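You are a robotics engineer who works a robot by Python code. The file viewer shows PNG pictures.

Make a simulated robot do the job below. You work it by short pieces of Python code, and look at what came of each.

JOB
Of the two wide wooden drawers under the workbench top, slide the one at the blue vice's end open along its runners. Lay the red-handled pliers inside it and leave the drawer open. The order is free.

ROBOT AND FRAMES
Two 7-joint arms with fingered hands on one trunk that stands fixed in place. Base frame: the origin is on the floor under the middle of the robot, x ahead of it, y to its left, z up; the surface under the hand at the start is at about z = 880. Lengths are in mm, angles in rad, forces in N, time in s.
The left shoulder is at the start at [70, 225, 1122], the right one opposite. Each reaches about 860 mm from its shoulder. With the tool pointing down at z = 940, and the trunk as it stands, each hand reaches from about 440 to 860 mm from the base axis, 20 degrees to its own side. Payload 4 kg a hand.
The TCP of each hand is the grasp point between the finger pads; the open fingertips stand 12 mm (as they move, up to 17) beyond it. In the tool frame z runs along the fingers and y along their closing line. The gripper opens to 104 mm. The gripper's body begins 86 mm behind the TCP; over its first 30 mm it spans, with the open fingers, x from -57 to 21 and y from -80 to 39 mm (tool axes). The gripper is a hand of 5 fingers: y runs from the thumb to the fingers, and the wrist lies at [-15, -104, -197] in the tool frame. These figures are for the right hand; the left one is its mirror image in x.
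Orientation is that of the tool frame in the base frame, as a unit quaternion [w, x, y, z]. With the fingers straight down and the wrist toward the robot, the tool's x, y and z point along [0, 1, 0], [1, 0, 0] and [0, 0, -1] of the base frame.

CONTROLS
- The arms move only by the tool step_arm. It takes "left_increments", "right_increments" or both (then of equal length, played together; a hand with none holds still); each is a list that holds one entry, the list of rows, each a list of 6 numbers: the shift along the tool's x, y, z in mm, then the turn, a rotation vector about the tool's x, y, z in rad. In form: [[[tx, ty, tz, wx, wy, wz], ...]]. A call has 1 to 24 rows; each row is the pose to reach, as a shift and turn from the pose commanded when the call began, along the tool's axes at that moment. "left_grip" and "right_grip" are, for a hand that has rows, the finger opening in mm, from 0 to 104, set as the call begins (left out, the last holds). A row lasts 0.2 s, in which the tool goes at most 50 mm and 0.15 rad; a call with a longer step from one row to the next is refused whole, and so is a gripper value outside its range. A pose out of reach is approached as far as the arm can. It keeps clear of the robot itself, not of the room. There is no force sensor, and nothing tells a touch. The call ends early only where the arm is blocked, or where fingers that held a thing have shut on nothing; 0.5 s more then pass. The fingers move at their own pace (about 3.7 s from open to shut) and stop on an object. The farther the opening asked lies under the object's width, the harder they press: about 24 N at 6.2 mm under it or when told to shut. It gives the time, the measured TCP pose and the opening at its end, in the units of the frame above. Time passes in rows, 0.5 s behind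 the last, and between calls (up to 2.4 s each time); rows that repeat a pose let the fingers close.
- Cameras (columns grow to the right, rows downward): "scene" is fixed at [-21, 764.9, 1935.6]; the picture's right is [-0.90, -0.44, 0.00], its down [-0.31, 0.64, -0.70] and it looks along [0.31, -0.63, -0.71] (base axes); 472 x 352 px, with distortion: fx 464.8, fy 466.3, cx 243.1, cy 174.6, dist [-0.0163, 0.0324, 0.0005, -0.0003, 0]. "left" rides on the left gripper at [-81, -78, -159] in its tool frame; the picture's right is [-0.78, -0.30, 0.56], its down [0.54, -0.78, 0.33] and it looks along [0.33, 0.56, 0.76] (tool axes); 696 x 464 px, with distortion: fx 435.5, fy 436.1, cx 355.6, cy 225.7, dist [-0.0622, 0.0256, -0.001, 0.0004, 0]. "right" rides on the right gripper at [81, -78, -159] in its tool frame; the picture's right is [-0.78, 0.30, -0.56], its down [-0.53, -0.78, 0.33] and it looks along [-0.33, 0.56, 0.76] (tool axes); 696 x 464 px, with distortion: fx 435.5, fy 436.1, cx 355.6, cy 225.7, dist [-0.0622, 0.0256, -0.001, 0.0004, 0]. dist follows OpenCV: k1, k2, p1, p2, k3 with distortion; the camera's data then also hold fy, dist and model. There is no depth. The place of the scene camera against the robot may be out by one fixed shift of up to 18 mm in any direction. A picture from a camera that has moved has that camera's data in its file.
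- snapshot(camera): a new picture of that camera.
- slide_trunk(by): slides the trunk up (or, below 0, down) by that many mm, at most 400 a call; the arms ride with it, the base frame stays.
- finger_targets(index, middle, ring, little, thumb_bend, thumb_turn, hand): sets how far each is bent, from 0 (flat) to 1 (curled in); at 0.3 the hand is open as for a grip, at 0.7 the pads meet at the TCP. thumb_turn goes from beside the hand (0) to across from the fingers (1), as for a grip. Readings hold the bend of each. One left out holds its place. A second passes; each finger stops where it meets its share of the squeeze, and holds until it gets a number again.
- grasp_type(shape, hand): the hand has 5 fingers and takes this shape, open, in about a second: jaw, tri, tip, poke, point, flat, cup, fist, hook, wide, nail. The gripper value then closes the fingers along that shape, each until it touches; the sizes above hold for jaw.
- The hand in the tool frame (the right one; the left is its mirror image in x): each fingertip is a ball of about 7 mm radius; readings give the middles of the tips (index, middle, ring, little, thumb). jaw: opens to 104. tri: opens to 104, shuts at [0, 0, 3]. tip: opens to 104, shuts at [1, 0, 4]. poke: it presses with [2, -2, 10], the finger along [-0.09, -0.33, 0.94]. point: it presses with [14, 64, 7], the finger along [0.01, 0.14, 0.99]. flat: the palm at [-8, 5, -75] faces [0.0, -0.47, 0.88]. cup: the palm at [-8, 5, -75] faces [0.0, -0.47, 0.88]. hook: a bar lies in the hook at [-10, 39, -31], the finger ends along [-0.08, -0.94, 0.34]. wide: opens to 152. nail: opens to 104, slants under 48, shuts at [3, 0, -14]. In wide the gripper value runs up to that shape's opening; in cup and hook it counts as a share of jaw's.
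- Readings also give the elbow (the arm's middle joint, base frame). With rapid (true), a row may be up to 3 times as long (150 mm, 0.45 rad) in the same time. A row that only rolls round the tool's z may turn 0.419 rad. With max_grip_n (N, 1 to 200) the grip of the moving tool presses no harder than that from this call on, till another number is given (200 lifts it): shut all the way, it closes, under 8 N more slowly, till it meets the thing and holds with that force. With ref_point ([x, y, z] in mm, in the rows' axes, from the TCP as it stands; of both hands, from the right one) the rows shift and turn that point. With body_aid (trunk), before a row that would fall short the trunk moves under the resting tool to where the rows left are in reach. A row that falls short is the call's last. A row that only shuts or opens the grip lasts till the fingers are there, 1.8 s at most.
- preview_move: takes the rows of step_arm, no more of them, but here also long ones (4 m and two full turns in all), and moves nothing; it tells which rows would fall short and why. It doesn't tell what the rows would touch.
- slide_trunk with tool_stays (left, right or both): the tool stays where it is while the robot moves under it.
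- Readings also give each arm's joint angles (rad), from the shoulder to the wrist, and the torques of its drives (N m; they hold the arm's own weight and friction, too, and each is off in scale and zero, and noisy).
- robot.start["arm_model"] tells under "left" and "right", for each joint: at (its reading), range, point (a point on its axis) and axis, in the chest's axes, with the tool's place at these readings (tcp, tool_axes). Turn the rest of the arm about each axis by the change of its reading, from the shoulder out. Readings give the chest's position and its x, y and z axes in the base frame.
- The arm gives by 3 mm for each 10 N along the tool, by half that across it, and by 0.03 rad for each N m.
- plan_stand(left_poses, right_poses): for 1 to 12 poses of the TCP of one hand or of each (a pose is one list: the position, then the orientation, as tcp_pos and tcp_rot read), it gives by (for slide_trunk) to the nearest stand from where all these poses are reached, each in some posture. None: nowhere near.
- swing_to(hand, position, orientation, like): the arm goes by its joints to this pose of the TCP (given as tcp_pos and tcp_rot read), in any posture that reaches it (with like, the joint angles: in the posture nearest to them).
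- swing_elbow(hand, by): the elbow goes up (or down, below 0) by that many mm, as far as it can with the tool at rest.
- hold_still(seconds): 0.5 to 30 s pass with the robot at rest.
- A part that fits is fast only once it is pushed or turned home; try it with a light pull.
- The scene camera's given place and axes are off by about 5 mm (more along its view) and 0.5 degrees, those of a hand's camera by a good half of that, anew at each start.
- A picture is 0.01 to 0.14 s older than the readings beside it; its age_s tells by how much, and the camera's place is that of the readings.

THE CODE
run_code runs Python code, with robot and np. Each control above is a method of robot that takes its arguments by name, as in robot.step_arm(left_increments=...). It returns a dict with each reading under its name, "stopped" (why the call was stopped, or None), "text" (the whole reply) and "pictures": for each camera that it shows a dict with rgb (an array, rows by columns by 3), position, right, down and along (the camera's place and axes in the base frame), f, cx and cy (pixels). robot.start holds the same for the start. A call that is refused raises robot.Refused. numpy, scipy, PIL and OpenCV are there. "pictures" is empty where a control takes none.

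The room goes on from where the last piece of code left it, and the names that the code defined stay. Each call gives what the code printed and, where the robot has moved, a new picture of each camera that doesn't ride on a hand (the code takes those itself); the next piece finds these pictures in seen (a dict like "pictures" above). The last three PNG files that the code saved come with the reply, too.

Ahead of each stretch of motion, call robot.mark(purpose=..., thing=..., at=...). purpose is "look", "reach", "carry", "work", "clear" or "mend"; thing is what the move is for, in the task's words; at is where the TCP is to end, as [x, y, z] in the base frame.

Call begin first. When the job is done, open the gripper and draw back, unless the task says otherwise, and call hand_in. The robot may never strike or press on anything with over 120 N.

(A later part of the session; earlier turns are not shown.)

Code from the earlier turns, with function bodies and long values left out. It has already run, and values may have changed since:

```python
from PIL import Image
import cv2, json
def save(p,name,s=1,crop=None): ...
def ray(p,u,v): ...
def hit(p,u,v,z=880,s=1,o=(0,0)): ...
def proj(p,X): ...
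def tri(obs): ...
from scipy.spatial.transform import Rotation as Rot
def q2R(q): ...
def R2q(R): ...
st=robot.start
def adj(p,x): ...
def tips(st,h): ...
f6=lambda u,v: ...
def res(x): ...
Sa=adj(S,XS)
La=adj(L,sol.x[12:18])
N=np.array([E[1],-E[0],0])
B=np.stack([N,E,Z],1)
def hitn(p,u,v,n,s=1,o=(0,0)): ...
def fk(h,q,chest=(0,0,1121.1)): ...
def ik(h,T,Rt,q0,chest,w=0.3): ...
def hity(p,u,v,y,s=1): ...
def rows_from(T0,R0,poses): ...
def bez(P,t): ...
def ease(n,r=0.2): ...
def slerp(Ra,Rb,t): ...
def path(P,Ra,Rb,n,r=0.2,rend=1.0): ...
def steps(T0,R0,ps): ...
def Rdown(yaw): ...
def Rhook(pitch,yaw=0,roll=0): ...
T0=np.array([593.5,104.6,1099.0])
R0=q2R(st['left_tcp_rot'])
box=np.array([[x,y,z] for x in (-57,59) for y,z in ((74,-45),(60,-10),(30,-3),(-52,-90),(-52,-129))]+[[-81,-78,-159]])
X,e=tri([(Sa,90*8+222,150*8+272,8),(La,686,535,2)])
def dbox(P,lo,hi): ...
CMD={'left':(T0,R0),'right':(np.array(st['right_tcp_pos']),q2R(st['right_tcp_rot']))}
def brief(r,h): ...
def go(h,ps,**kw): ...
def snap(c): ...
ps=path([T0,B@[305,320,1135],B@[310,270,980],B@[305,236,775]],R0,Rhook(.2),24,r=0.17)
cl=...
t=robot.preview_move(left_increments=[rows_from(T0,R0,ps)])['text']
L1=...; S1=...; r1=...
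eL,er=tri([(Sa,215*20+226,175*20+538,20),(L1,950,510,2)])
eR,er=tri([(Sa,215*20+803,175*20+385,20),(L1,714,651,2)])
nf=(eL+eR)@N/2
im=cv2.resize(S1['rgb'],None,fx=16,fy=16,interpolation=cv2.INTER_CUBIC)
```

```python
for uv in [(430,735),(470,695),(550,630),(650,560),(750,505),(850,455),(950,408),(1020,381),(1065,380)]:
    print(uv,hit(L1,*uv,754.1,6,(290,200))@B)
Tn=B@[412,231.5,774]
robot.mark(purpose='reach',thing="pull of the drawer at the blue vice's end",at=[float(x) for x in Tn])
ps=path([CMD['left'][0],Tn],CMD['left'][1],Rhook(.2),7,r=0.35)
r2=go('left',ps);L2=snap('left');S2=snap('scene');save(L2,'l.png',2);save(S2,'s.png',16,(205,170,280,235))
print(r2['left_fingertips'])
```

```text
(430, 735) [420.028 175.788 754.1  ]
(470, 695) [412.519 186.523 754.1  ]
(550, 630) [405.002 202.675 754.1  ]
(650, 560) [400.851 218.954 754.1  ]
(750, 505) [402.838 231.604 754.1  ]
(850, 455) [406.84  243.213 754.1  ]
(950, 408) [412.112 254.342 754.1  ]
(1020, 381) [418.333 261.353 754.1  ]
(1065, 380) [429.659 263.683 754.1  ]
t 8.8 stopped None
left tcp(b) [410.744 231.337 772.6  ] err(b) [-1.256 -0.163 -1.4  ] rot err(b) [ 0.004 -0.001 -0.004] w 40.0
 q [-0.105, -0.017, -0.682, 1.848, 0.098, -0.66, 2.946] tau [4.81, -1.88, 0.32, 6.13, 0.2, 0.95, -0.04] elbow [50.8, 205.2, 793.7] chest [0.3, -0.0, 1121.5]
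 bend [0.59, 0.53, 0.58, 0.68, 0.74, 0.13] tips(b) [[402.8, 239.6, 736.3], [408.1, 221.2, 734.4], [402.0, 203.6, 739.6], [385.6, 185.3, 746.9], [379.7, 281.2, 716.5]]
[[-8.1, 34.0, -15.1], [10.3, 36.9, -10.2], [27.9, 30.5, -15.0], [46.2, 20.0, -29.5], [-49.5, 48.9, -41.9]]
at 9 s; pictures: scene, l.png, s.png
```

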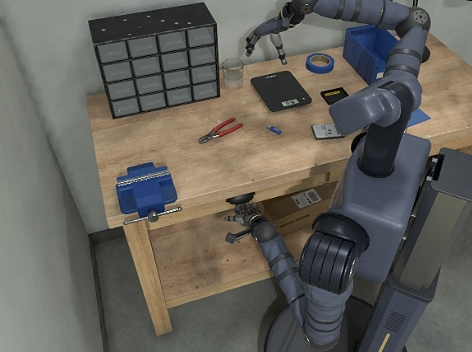

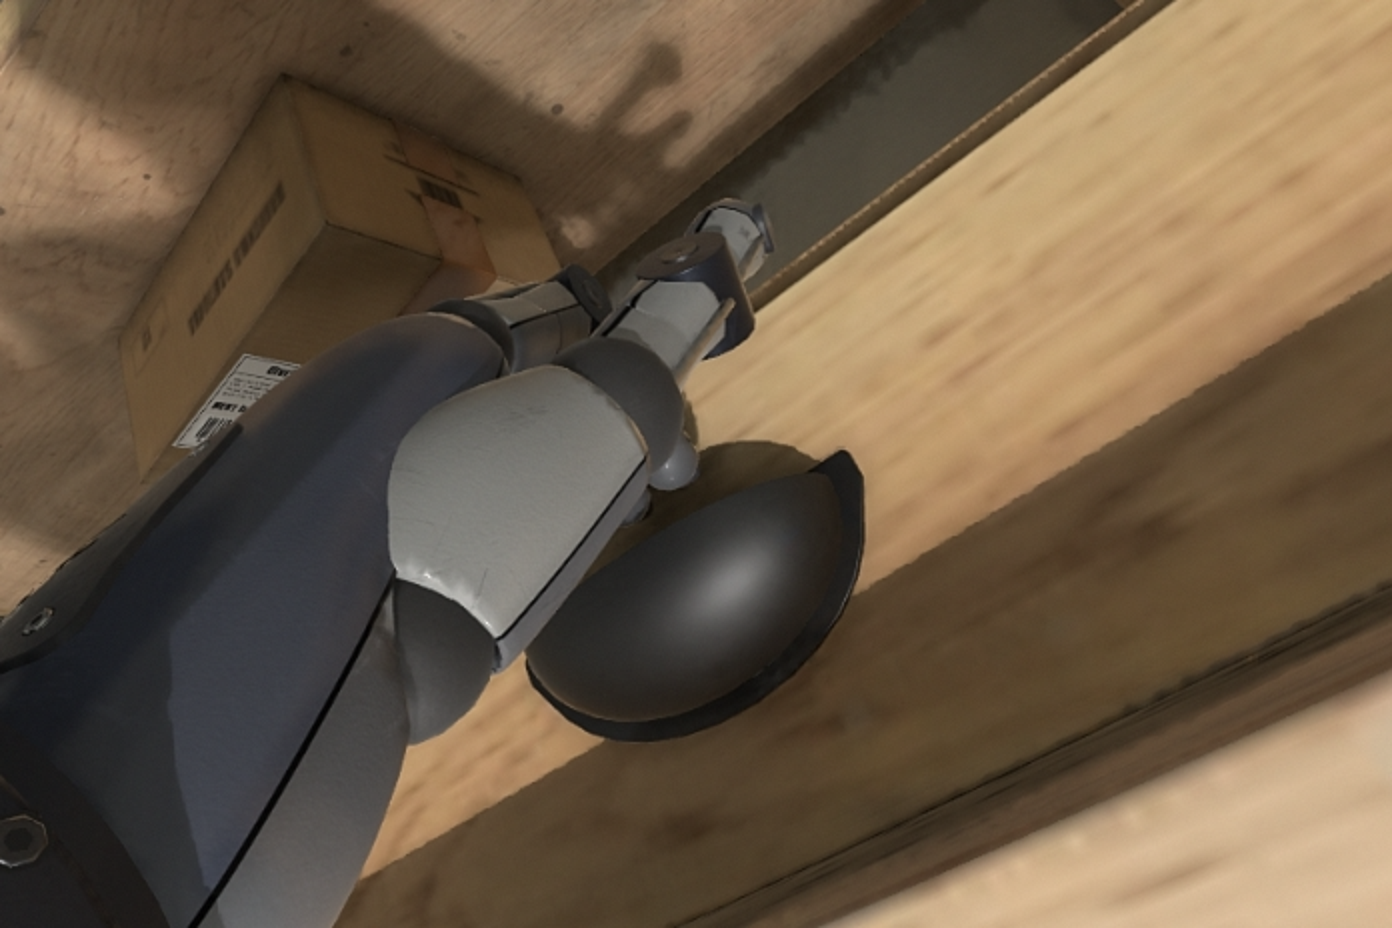

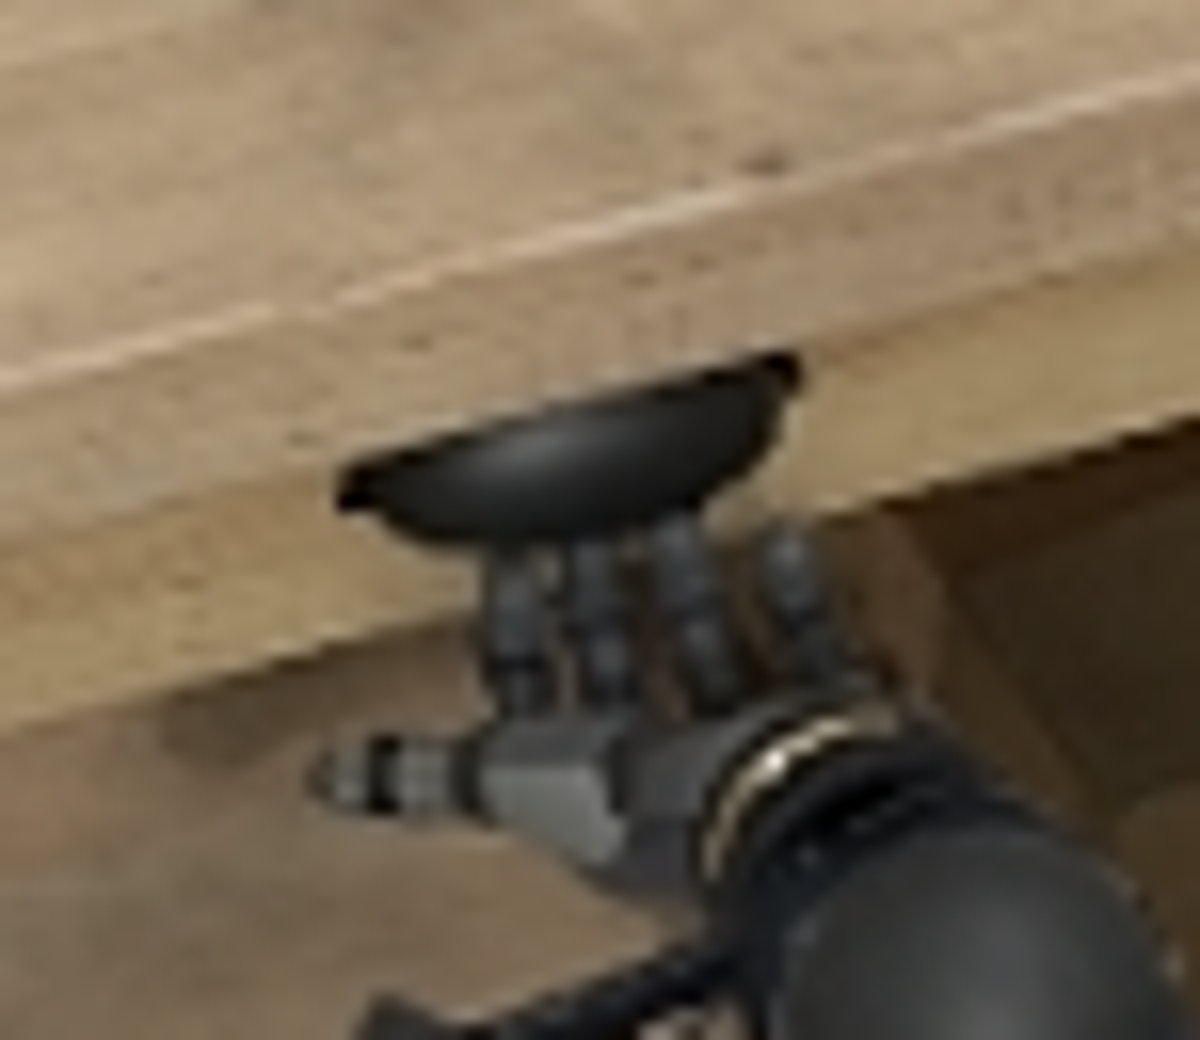

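```python
X,er=tri([(L1,290*6+1112,200*6+329,6),(L2,845,448,2)]);print(X@B,er)
X,er=tri([(L1,290*6+1112,200*6+329,6),(L2,845,448,2),(Sa,215*20+226-12,175*20+538+5,20)]);print(X@B,er)
for z in [754,755,756,757,758]:
    print(z,[np.round(hit(L1,*uv,z,6,(290,200))@B,1)[:2].tolist() for uv in [(550,630),(650,560),(750,505),(850,455),(950,408)]])
    print('   ',[np.round(hit(L2,*uv,z,2)@B,1)[:2].tolist() for uv in [(600,569),(650,536),(700,508),(750,487),(800,473)]])
    print('   ',[np.round(hit(Sa,uv[0]-10,uv[1]+4,z,16,(205,170))@B,1)[:2].tolist() for uv in [(750,460),(680,508),(570,535),(470,546),(410,535)]])
save(L2,'l.png',6,(250,180,450,380))
```

```text
[412.149 274.37  755.643] [0.3, 0.3]
[419.739 272.905 753.482] [0.6, 0.7, 0.1]
754 [[405.4, 202.5], [401.3, 218.8], [403.3, 231.5], [407.3, 243.1], [412.5, 254.2]]
    [[394.9, 218.0], [395.3, 232.3], [398.0, 244.5], [404.0, 254.4], [413.8, 262.8]]
    [[404.6, 187.9], [397.0, 206.1], [397.5, 230.1], [401.5, 250.7], [408.4, 261.5]]
755 [[401.2, 204.3], [397.2, 220.3], [399.1, 232.8], [403.1, 244.3], [408.3, 255.2]]
    [[392.5, 219.5], [392.9, 233.6], [395.5, 245.6], [401.4, 255.4], [411.1, 263.6]]
    [[403.8, 188.2], [396.2, 206.4], [396.7, 230.4], [400.7, 250.9], [407.6, 261.7]]
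756 [[397.1, 206.0], [393.0, 221.8], [395.0, 234.1], [398.9, 245.4], [404.0, 256.2]]
    [[390.1, 221.0], [390.4, 234.9], [393.0, 246.7], [398.8, 256.3], [408.3, 264.4]]
    [[403.0, 188.5], [395.4, 206.7], [395.9, 230.6], [399.9, 251.2], [406.8, 262.0]]
757 [[392.9, 207.8], [388.9, 223.4], [390.8, 235.5], [394.7, 246.6], [399.7, 257.2]]
    [[387.6, 222.5], [388.0, 236.2], [390.5, 247.8], [396.2, 257.3], [405.6, 265.2]]
    [[402.2, 188.8], [394.6, 207.0], [395.1, 230.9], [399.1, 251.4], [406.0, 262.2]]
758 [[388.7, 209.6], [384.8, 224.9], [386.7, 236.8], [390.5, 247.7], [395.4, 258.2]]
    [[385.2, 224.1], [385.5, 237.5], [388.0, 248.9], [393.7, 258.2], [402.8, 266.0]]
    [[401.4, 189.1], [393.8, 207.3], [394.3, 231.2], [398.3, 251.6], [405.1, 262.5]]
at 9 s; pictures: l.png
```

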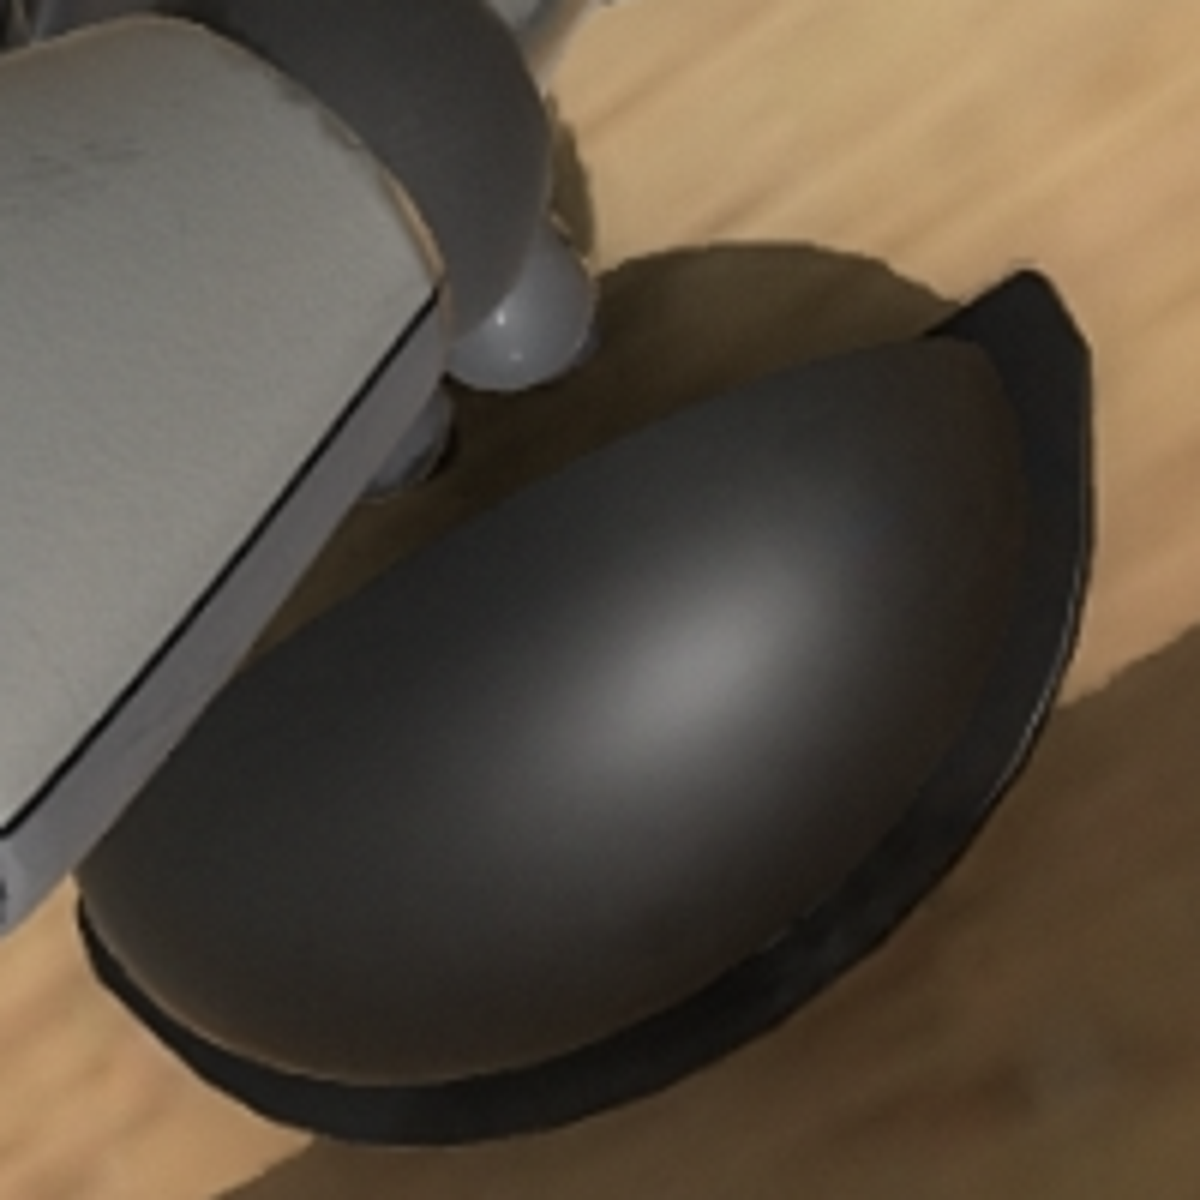

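```python
Tn=B@[414.5,232.5,801]
robot.mark(purpose='reach',thing="pull of the drawer at the blue vice's end",at=[float(x) for x in Tn])
ps=path([CMD['left'][0],B@[415,232.5,782],Tn],CMD['left'][1],Rhook(.2),6,r=0.3)
r3=go('left',ps);L3=snap('left');S3=snap('scene');save(L3,'l.png',4,(200,100,500,380));save(S3,'s.png',16,(205,170,280,235))
print(r3['left_fingertips'])
```

```text
t 10.5 stopped None
left tcp(b) [416.041 230.248 798.7  ] err(b) [ 1.541 -2.252 -2.3  ] rot err(b) [ 0.002 -0.006 -0.007] w 39.6
 q [-0.077, -0.021, -0.702, 1.906, 0.073, -0.737, 2.988] tau [6.01, -2.73, 0.34, 7.03, 0.21, 1.57, -0.07] elbow [62.3, 204.9, 790.2] chest [1.4, -1.2, 1121.6]
 bend [0.58, 0.53, 0.57, 0.68, 0.74, 0.13] tips(b) [[407.8, 237.9, 760.9], [413.5, 220.0, 760.5], [406.6, 202.4, 764.2], [390.2, 184.9, 771.0], [385.4, 280.1, 742.4]]
[[-7.5, 35.3, -15.9], [10.3, 36.9, -10.2], [28.0, 31.8, -16.1], [45.6, 21.8, -30.6], [-49.5, 48.9, -41.9]]
at 10 s; pictures: scene, l.png, s.png
```

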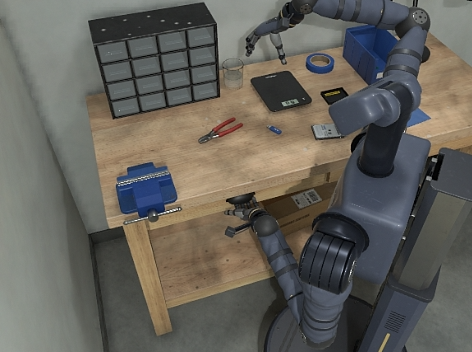

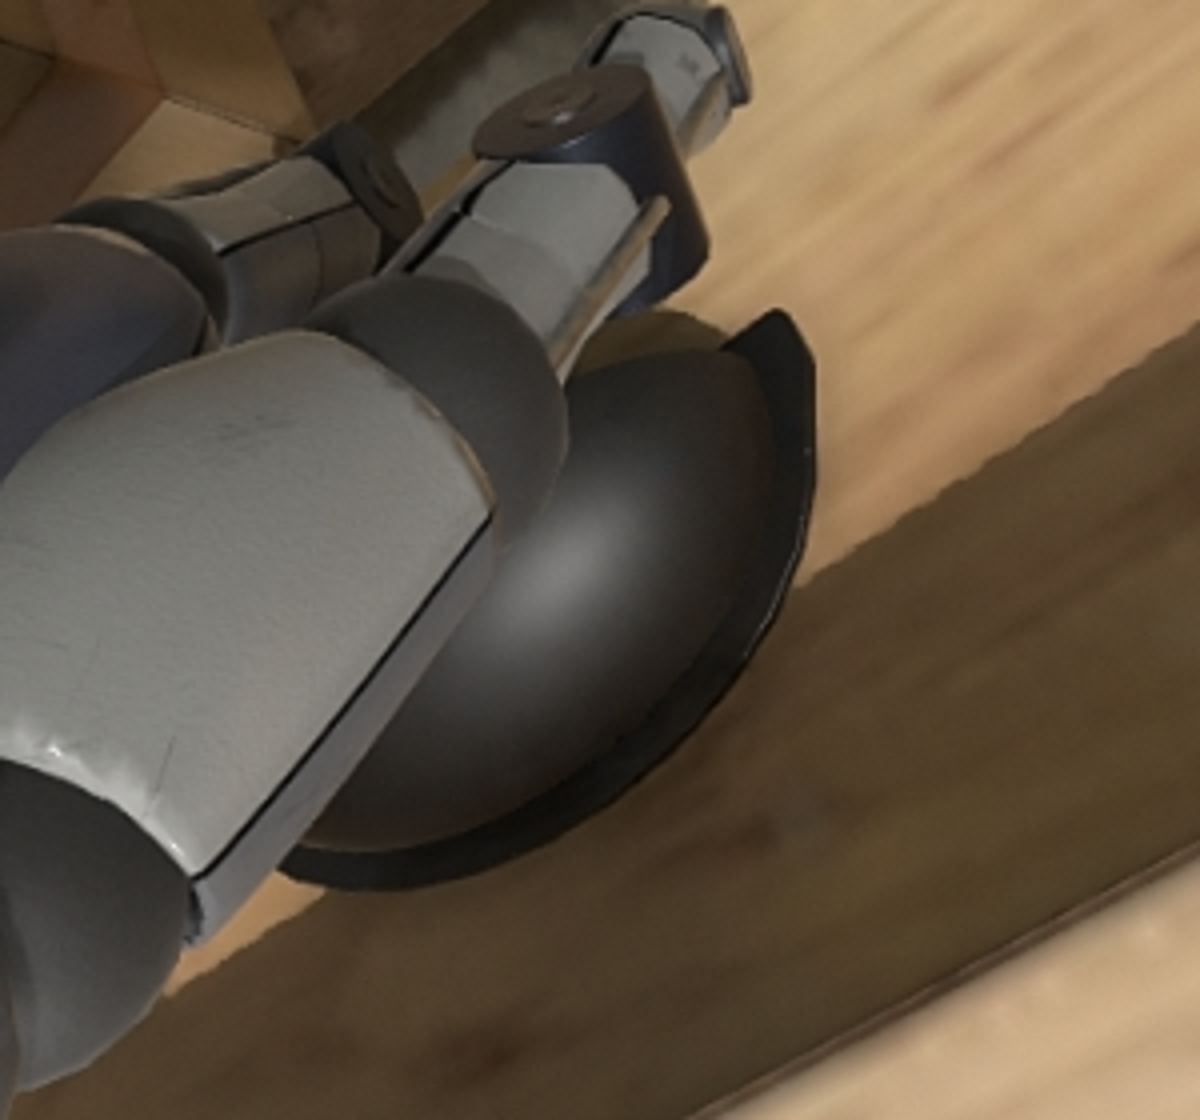

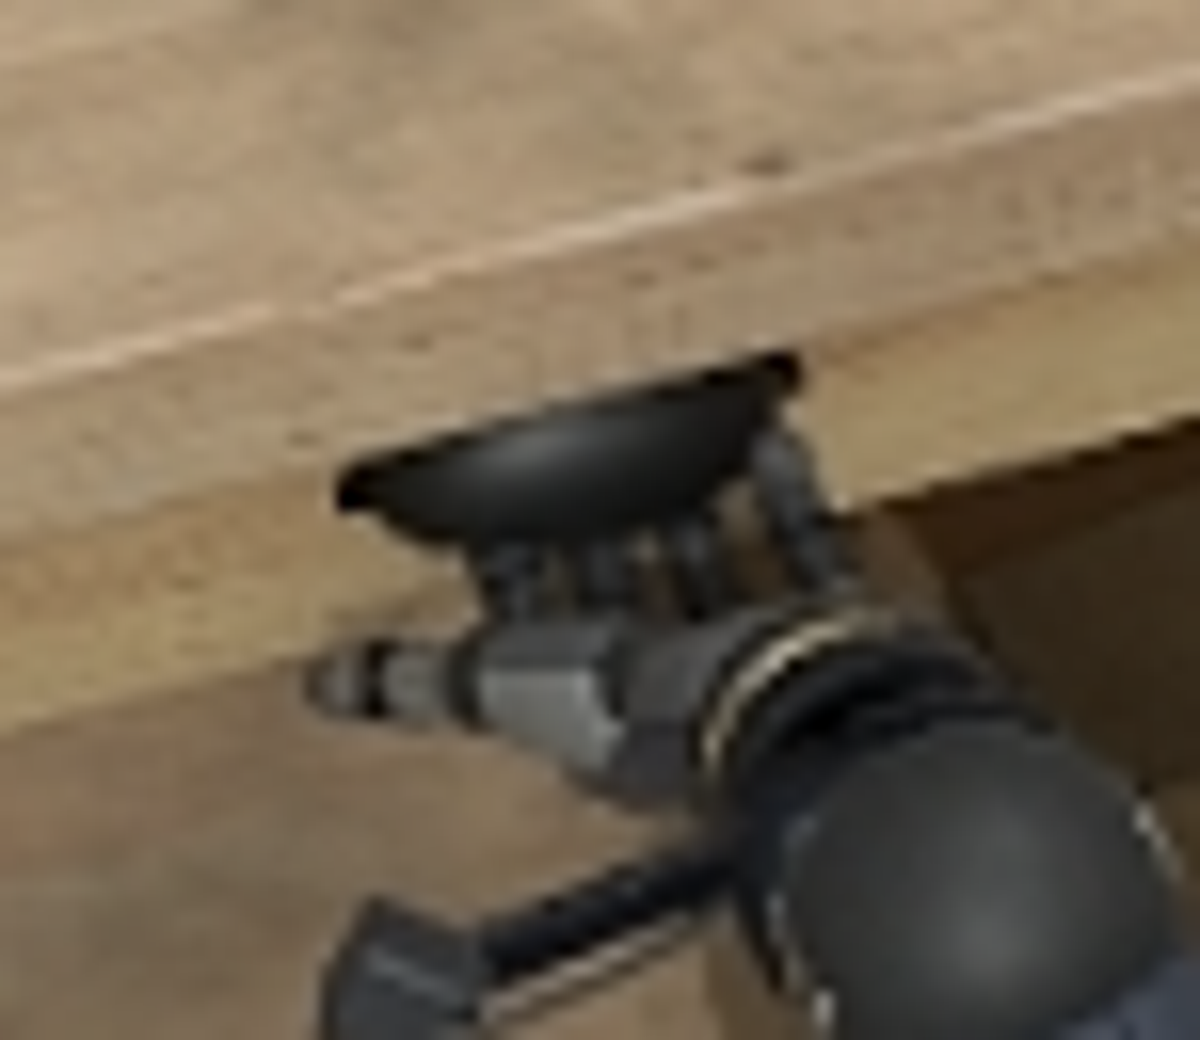

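```python
ps=path([CMD['left'][0],B@[140,232,801]],CMD['left'][1],Rhook(.2),20)
t=robot.preview_move(left_increments=[rows_from(*CMD['left'],ps)])['text'];print(t)
Tn=B@[280,232,801]
robot.mark(purpose='work',thing="drawer at the blue vice's end",at=[float(x) for x in Tn])
ps=path([CMD['left'][0],Tn],CMD['left'][1],Rhook(.2),12,r=0.3)
r4=go('left',ps);L4=snap('left');S4=snap('scene');save(L4,'l.png',2);save(S4,'s.png',3)
print(r4['left_fingertips'])
```

```text
every row is in reach
left fingertips at the last pose, as now bent (base frame): [[262.0, 79.0, 764.0], [254.0, 62.0, 763.0], [236.0, 54.0, 767.0], [212.0, 53.0, 774.0], [275.0, 125.0, 745.0]]
t 13.3 stopped None
left tcp(b) [284.243 231.81  800.3  ] err(b) [ 4.243 -0.19  -0.7  ] rot err(b) [ 0.001 -0.015 -0.004] w 39.7
 q [-0.44, 0.204, -0.583, 2.238, 0.204, -0.646, 2.831] tau [0.51, 1.39, 1.0, 7.89, -0.01, 1.23, -0.08] elbow [-53.3, 283.8, 819.5] chest [1.2, -1.6, 1122.1]
 bend [0.6, 0.53, 0.58, 0.68, 0.74, 0.13] tips(b) [[275.2, 239.9, 764.5], [282.1, 221.6, 762.1], [274.8, 203.7, 767.4], [258.3, 184.7, 773.8], [253.9, 281.5, 743.6]]
[[-8.0, 33.0, -16.5], [10.3, 36.9, -10.2], [28.2, 30.1, -16.2], [47.2, 20.3, -30.8], [-49.5, 48.9, -41.9]]
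at 13 s; pictures: scene, l.png, s.png
```

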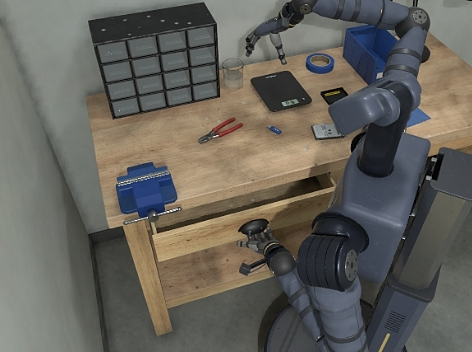

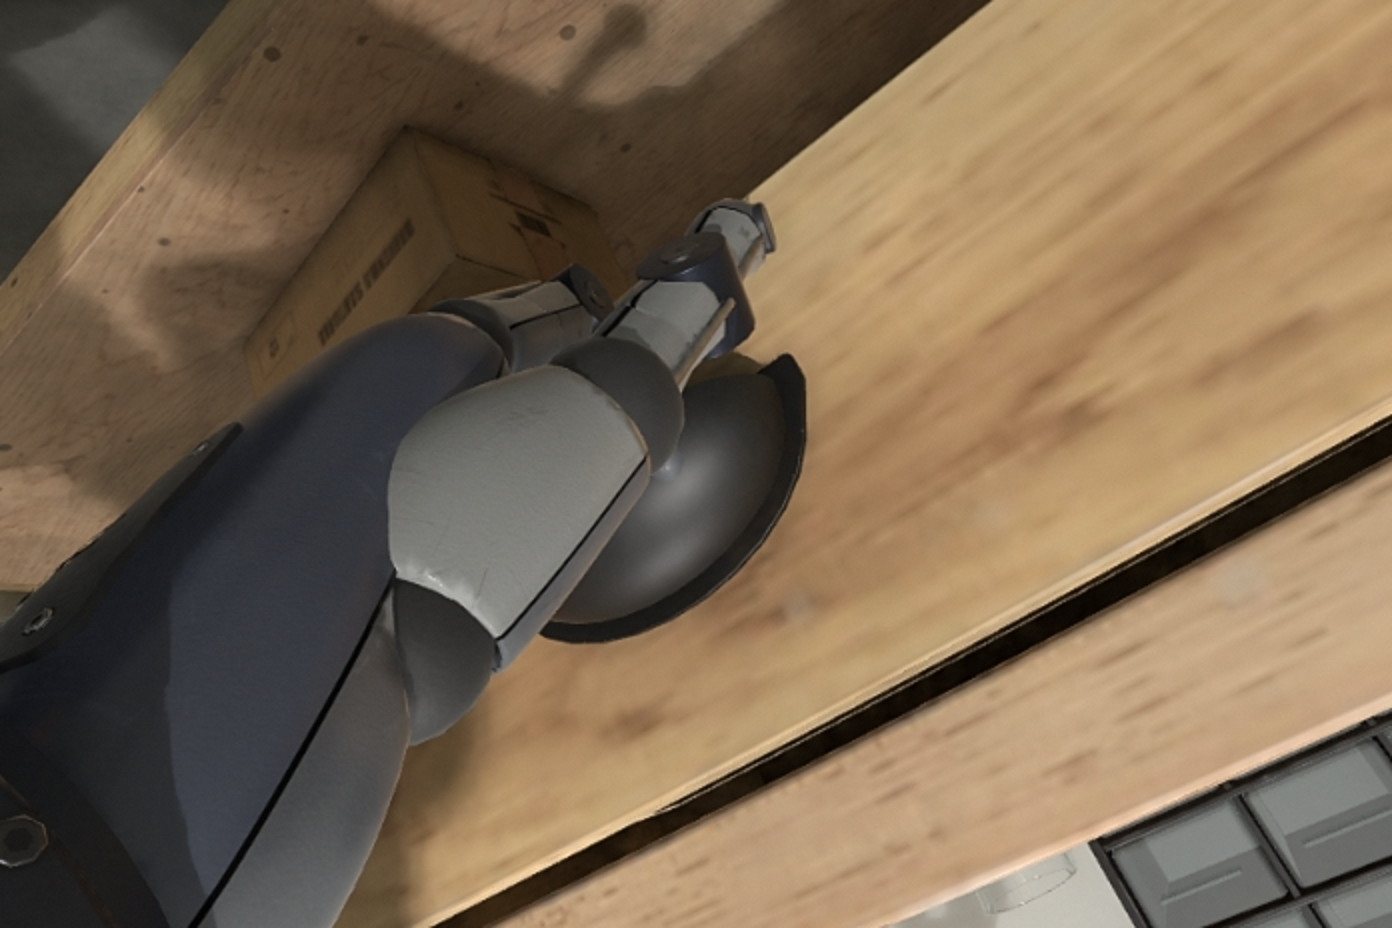

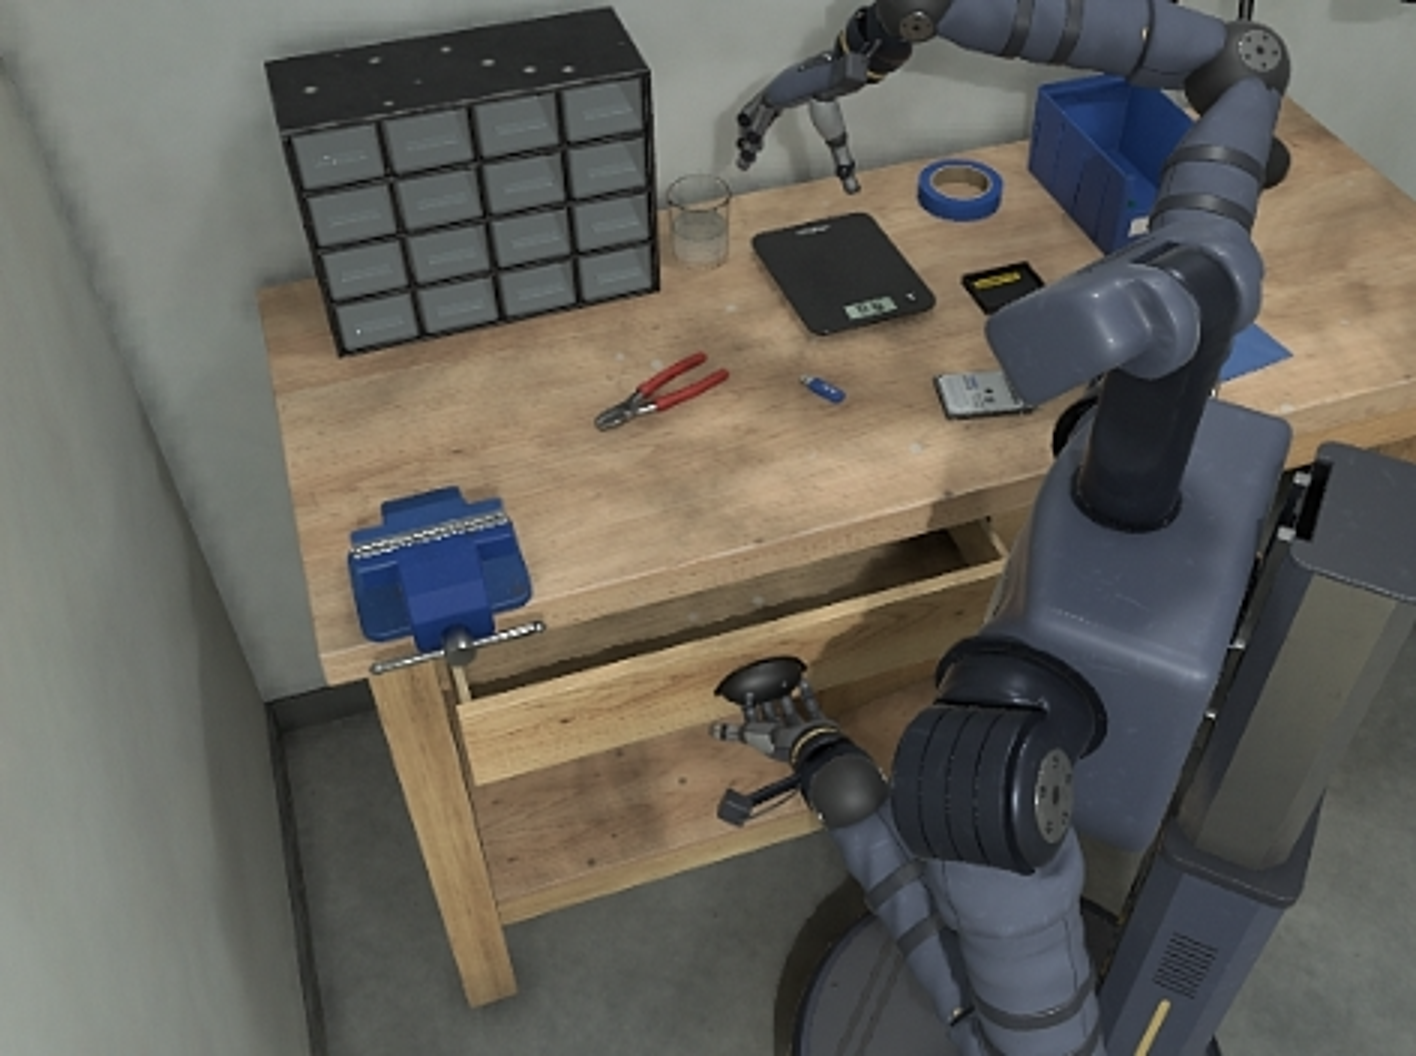

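```python
print('front top L',hit(Sa,458,712,826,3)@B,'R',hit(Sa,1000,571,826,3)@B,'inner',hit(Sa,1000,562,826,3)@B)
print('cabinet',hit(Sa,340,356,880,3)@B,hit(Sa,659,291,880,3)@B,hitn(Sa,650,70,(hit(Sa,659,291,880,3)@N),3))
print('glass',hit(Sa,700,250,880,3)@B,'scale',[np.round(hit(Sa,*uv,895,3)@B) for uv in [(755,238),(865,213),(935,300),(815,333)]],'bin',hit(Sa,1030,170,880,3)@B,hit(Sa,1105,255,880,3)@B)
ch=(0,0,1121.3)
for q0 in [[0.8,0.6,-0.8,1.7,0.5,-1.2,0.5],[1.3,1.0,-1.5,1.7,0.5,-1.2,0.5]]:
    q=np.array(q0)
    for T,R in [(B@[625,215,1000],Rdown(.365)),(B@[625,215,890],Rdown(.365)),(B@[450,215,950],Rdown(.5)),(B@[280,215,900],Rdown(0.6)),(B@[280,215,735],Rdown(0.6))]:
        q,e=ik('right',T,R,q,ch);pts=fk('right',q,ch)[2];print(' R',np.round(T@B),q,round(e,1),np.round(pts[3]),np.round(pts[5]))
for q0 in [[0.8,0.6,0.8,1.7,0.5,-1.2,0.5]]:
    q=np.array(q0)
    for T,R in [(B@[625,215,1000],Rdown(.365))]:
        q,e=ik('right',T,R,q,ch);pts=fk('right',q,ch)[2];print(' R',np.round(T@B),q,round(e,1),np.round(pts[3]),np.round(pts[5]))
ps=[(B@[625,215,1000],Rdown(.365)),(B@[625,215,890],Rdown(.365)),(B@[625,215,950],Rdown(.365)),(B@[450,215,950],Rdown(.5)),(B@[280,215,900],Rdown(0.6)),(B@[280,215,735],Rdown(0.6))]
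print(robot.preview_move(right_increments=[rows_from(*CMD['right'],ps)])['text'])
```

```text
front top L [300.504 531.773 826.   ] R [293.906 -51.178 826.   ] inner [305.577 -57.021 826.   ]
cabinet [816.911 562.992 880.   ] [813.985 168.272 880.   ] [ 813.985  166.418 1176.797]
glass [880.215  92.794 880.   ] scale [array([862.,  24., 895.]), array([ 868., -132.,  895.]), array([ 667., -140.,  895.]), array([655.,  22., 895.])] bin [ 910.476 -398.269  880.   ] [ 699.442 -396.127  880.   ]
 R [ 625.  215. 1000.] [ 1.063  0.668 -0.585  1.789  0.597 -1.92   0.885] 0.0 [ 310. -421. 1007.] [ 494. -258. 1197.]
 R [625. 215. 890.] [ 0.823  0.708 -0.631  1.811  0.498 -1.699  0.958] 0.0 [ 270. -431.  958.] [ 494. -258. 1087.]
 R [450. 215. 950.] [ 1.118  0.702 -0.969  2.268  0.768 -2.007  1.408] 0.0 [ 311. -425. 1017.] [ 367. -149. 1147.]
 R [280. 215. 900.] [ 1.468  0.342 -1.597  2.448  0.937 -2.007  2.158] 0.0 [ 386. -317. 1088.] [ 245.  -40. 1097.]
 R [280. 215. 735.] [ 1.227  0.335 -2.015  2.233  0.448 -1.766  2.22 ] 0.0 [ 366. -317. 1006.] [245. -40. 932.]
 R [ 625.  215. 1000.] [ 1.467  0.903 -1.197  1.788  0.952 -1.646  1.169] 0.0 [ 288. -473. 1106.] [ 494. -258. 1197.]
 R [625. 215. 890.] [ 1.273  0.928 -1.286  1.811  0.794 -1.458  1.275] 0.0 [ 275. -478. 1064.] [ 494. -258. 1087.]
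 R [450. 215. 950.] [ 1.375  0.795 -1.258  2.268  0.911 -1.842  1.565] 0.0 [ 311. -447. 1080.] [ 367. -149. 1147.]
 R [280. 215. 900.] [ 1.468  0.342 -1.597  2.448  0.937 -2.007  2.158] 0.0 [ 386. -317. 1088.] [ 245.  -40. 1097.]
 R [280. 215. 735.] [ 1.227  0.335 -2.015  2.233  0.448 -1.766  2.22 ] 0.0 [ 366. -317. 1006.] [245. -40. 932.]
 R [ 625.  215. 1000.] [ 0.966  0.515 -0.381  1.789  0.393 -2.007  0.711] 0.0 [ 320. -381.  971.] [ 494. -258. 1197.]
right hand would fall short: row 5, 6 (row 5: joint 1, 2 at its end (1 is at the shoulder); short by 94.0 mm and 0.052 rad; another posture of the arm reaches the last pose; with body_aid the robot looks for a place from which the rows are in reach)
right fingertips at the last pose, as now bent (base frame): [[409.0, -48.0, 732.0], [407.0, -65.0, 731.0], [404.0, -82.0, 735.0], [399.0, -96.0, 754.0], [293.0, -33.0, 733.0]]
at 13 s; pictures: scene
```

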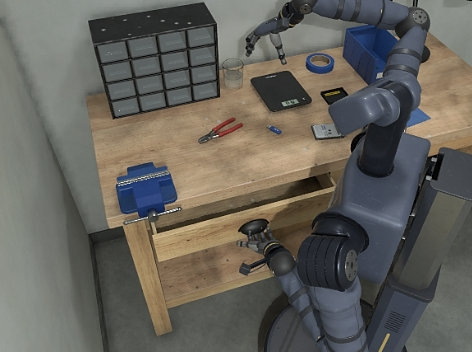

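```python
robot.mark(purpose='work',thing="drawer at the blue vice's end",at=[float(x) for x in B@[140,232,801]])
ps=path([CMD['left'][0],B@[178,232,801]],CMD['left'][1],Rhook(.2),9,r=0.25)
r5=go('left',ps)
if not r5['stopped'] and (np.array(r5['left_tcp_pos'])-CMD['left'][0])@N<8:
    ps=path([CMD['left'][0],B@[140,232,801]],CMD['left'][1],Rhook(.2),5,r=0.2)
    r5=go('left',ps)
L5=snap('left');S5=snap('scene');save(L5,'l.png',2);save(S5,'s.png',3)
print(r5['left_fingertips'])
```

```text
t 15.5 stopped None
left tcp(b) [180.38 234.14 799.1 ] err(b) [ 2.38  2.14 -1.9 ] rot err(b) [ 0.005 -0.015 -0.002] w 39.7
 q [-0.782, 0.387, -0.405, 2.391, 0.457, -0.452, 2.594] tau [-2.7, 3.48, 1.21, 7.55, 0.51, 1.21, -0.05] elbow [-137.7, 341.8, 892.1] chest [1.2, -1.3, 1122.0]
 bend [0.6, 0.53, 0.58, 0.68, 0.74, 0.13] tips(b) [[171.3, 242.4, 763.4], [178.3, 224.1, 760.8], [170.9, 206.1, 766.1], [154.5, 187.1, 772.4], [150.0, 284.0, 742.6]]
t 17.0 stopped None
left tcp(b) [142.47  232.507 800.8  ] err(b) [ 2.47   0.507 -0.2  ] rot err(b) [ 0.006 -0.014 -0.002] w 39.8
 q [-0.906, 0.511, -0.354, 2.421, 0.513, -0.319, 2.581] tau [-2.7, 3.69, 0.29, 7.89, 0.57, 1.58, -0.06] elbow [-148.2, 379.3, 927.4] chest [1.4, -1.2, 1122.0]
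 bend [0.59, 0.52, 0.57, 0.68, 0.74, 0.13] tips(b) [[133.4, 240.7, 765.1], [140.3, 222.4, 762.5], [134.5, 204.4, 765.7], [116.6, 185.5, 774.1], [112.0, 282.4, 744.4]]
[[-8.0, 33.0, -16.5], [10.3, 36.9, -10.2], [28.3, 32.4, -15.2], [47.2, 20.3, -30.8], [-49.5, 48.9, -41.9]]
at 17 s; pictures: scene, l.png, s.png
```

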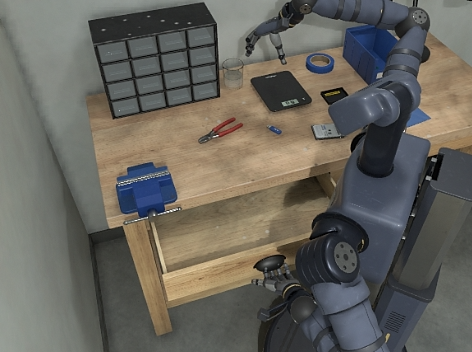

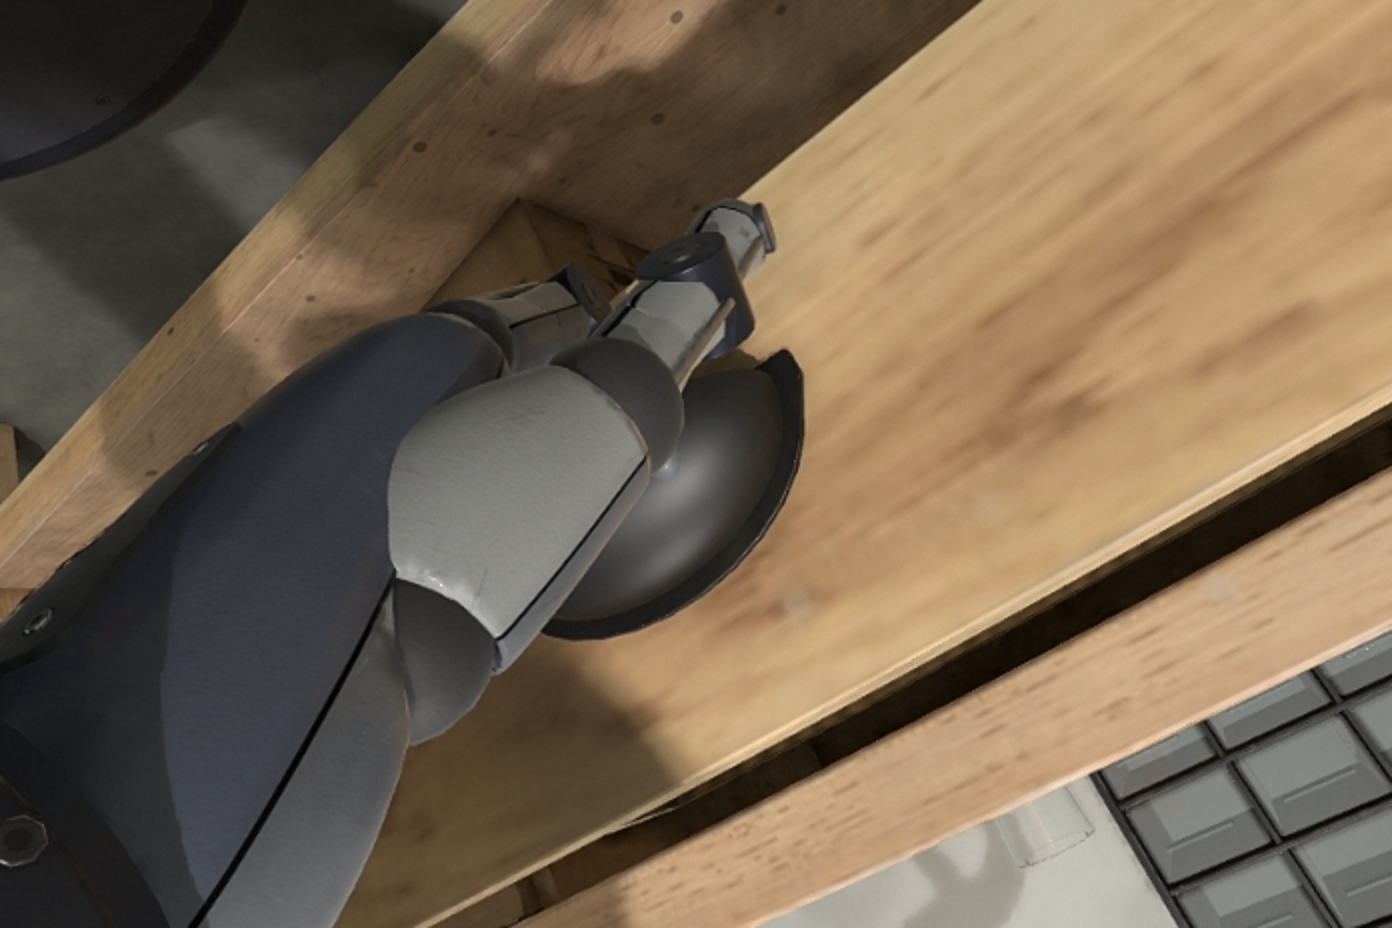

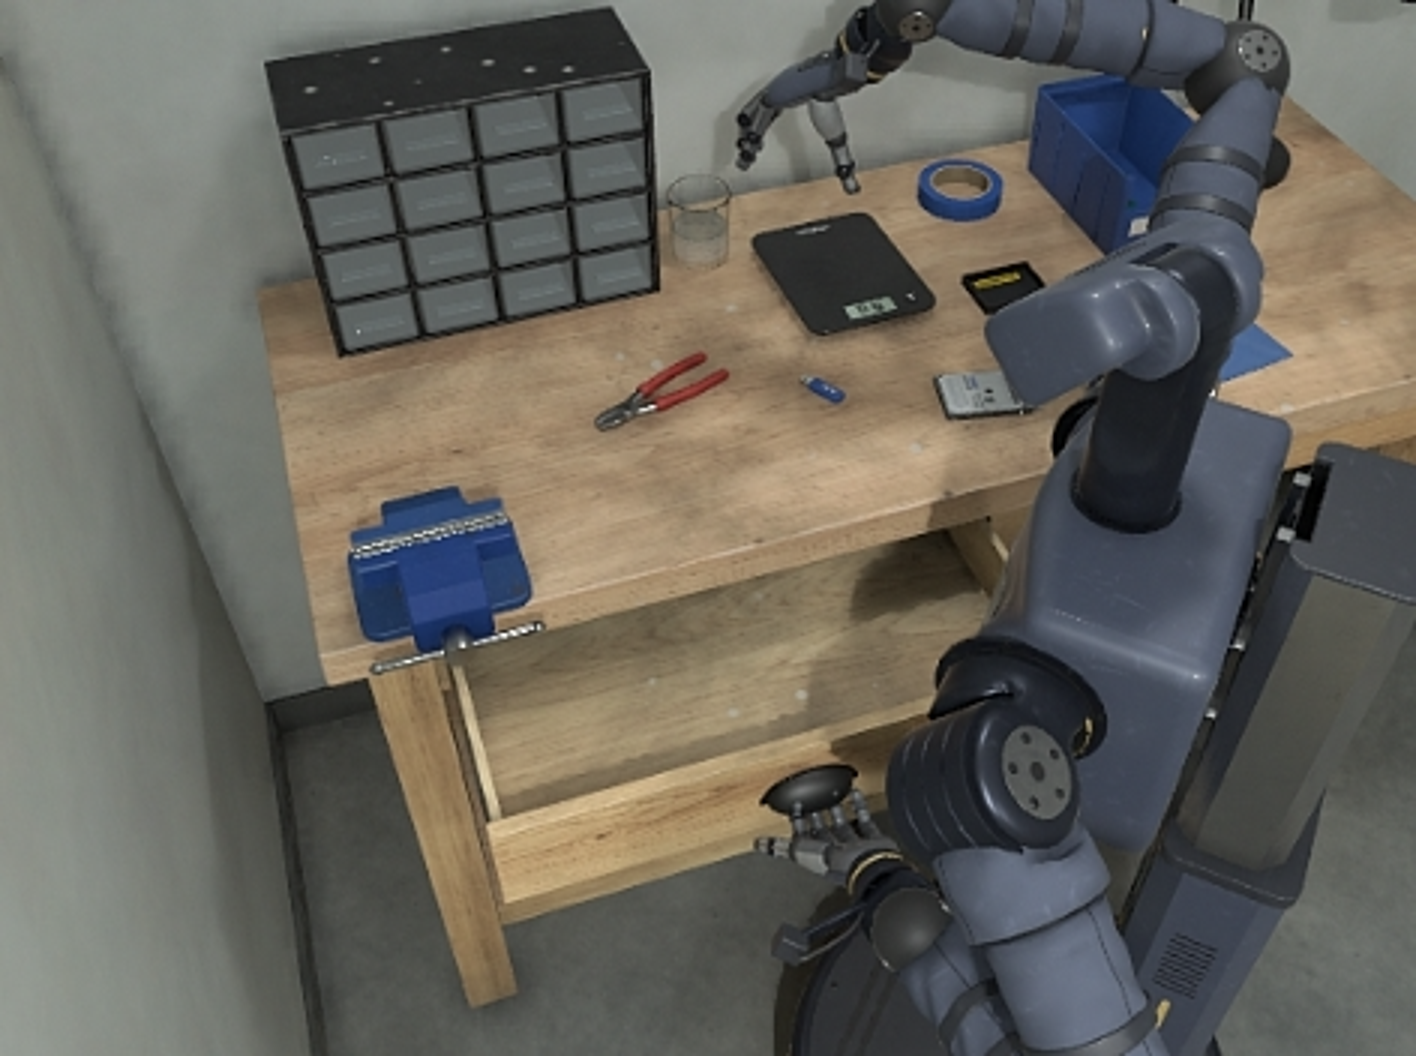

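```python
R=CMD['left'][1]
ps=[(B@np.array(p,float),R) for p in [(146,232,798),(148,232,788),(147,232,774),(141,233,761),(127,237,751),(108,244,745),(90,252,741),(79,258,740),(75,260,740)]]
t=robot.preview_move(left_increments=[rows_from(*CMD['left'],ps)])['text'];print(t)
if t.startswith('every'):
    robot.mark(purpose='clear',thing="drawer at the blue vice's end",at=[float(x) for x in ps[-1][0]])
    r6=go('left',ps);S6=snap('scene');R6=snap('right');save(S6,'s.png',3);save(R6,'r.png',6,(70,105,270,305))
```

```text
every row is in reach
left fingertips at the last pose, as now bent (base frame): [[235.0, 146.0, 704.0], [227.0, 128.0, 702.0], [211.0, 119.0, 706.0], [184.0, 118.0, 713.0], [249.0, 191.0, 684.0]]
t 19.3 stopped None
left tcp(b) [ 74.462 261.725 740.1  ] err(b) [-0.538  1.725  0.1  ] rot err(b) [ 0.001 -0.001 -0.001] w 40.1
 q [-0.946, 0.829, -0.372, 2.218, 0.688, 0.075, 2.597] tau [-1.21, 4.18, 1.22, 4.98, -0.11, 0.88, -0.04] elbow [-104.5, 464.9, 972.1] chest [0.8, -1.1, 1122.0]
 bend [0.6, 0.53, 0.58, 0.67, 0.74, 0.13] tips(b) [[64.9, 269.8, 704.5], [72.7, 252.6, 702.5], [65.5, 233.3, 706.9], [48.7, 214.2, 713.1], [43.3, 311.3, 683.8]]
at 19 s; pictures: scene, s.png, r.png
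```

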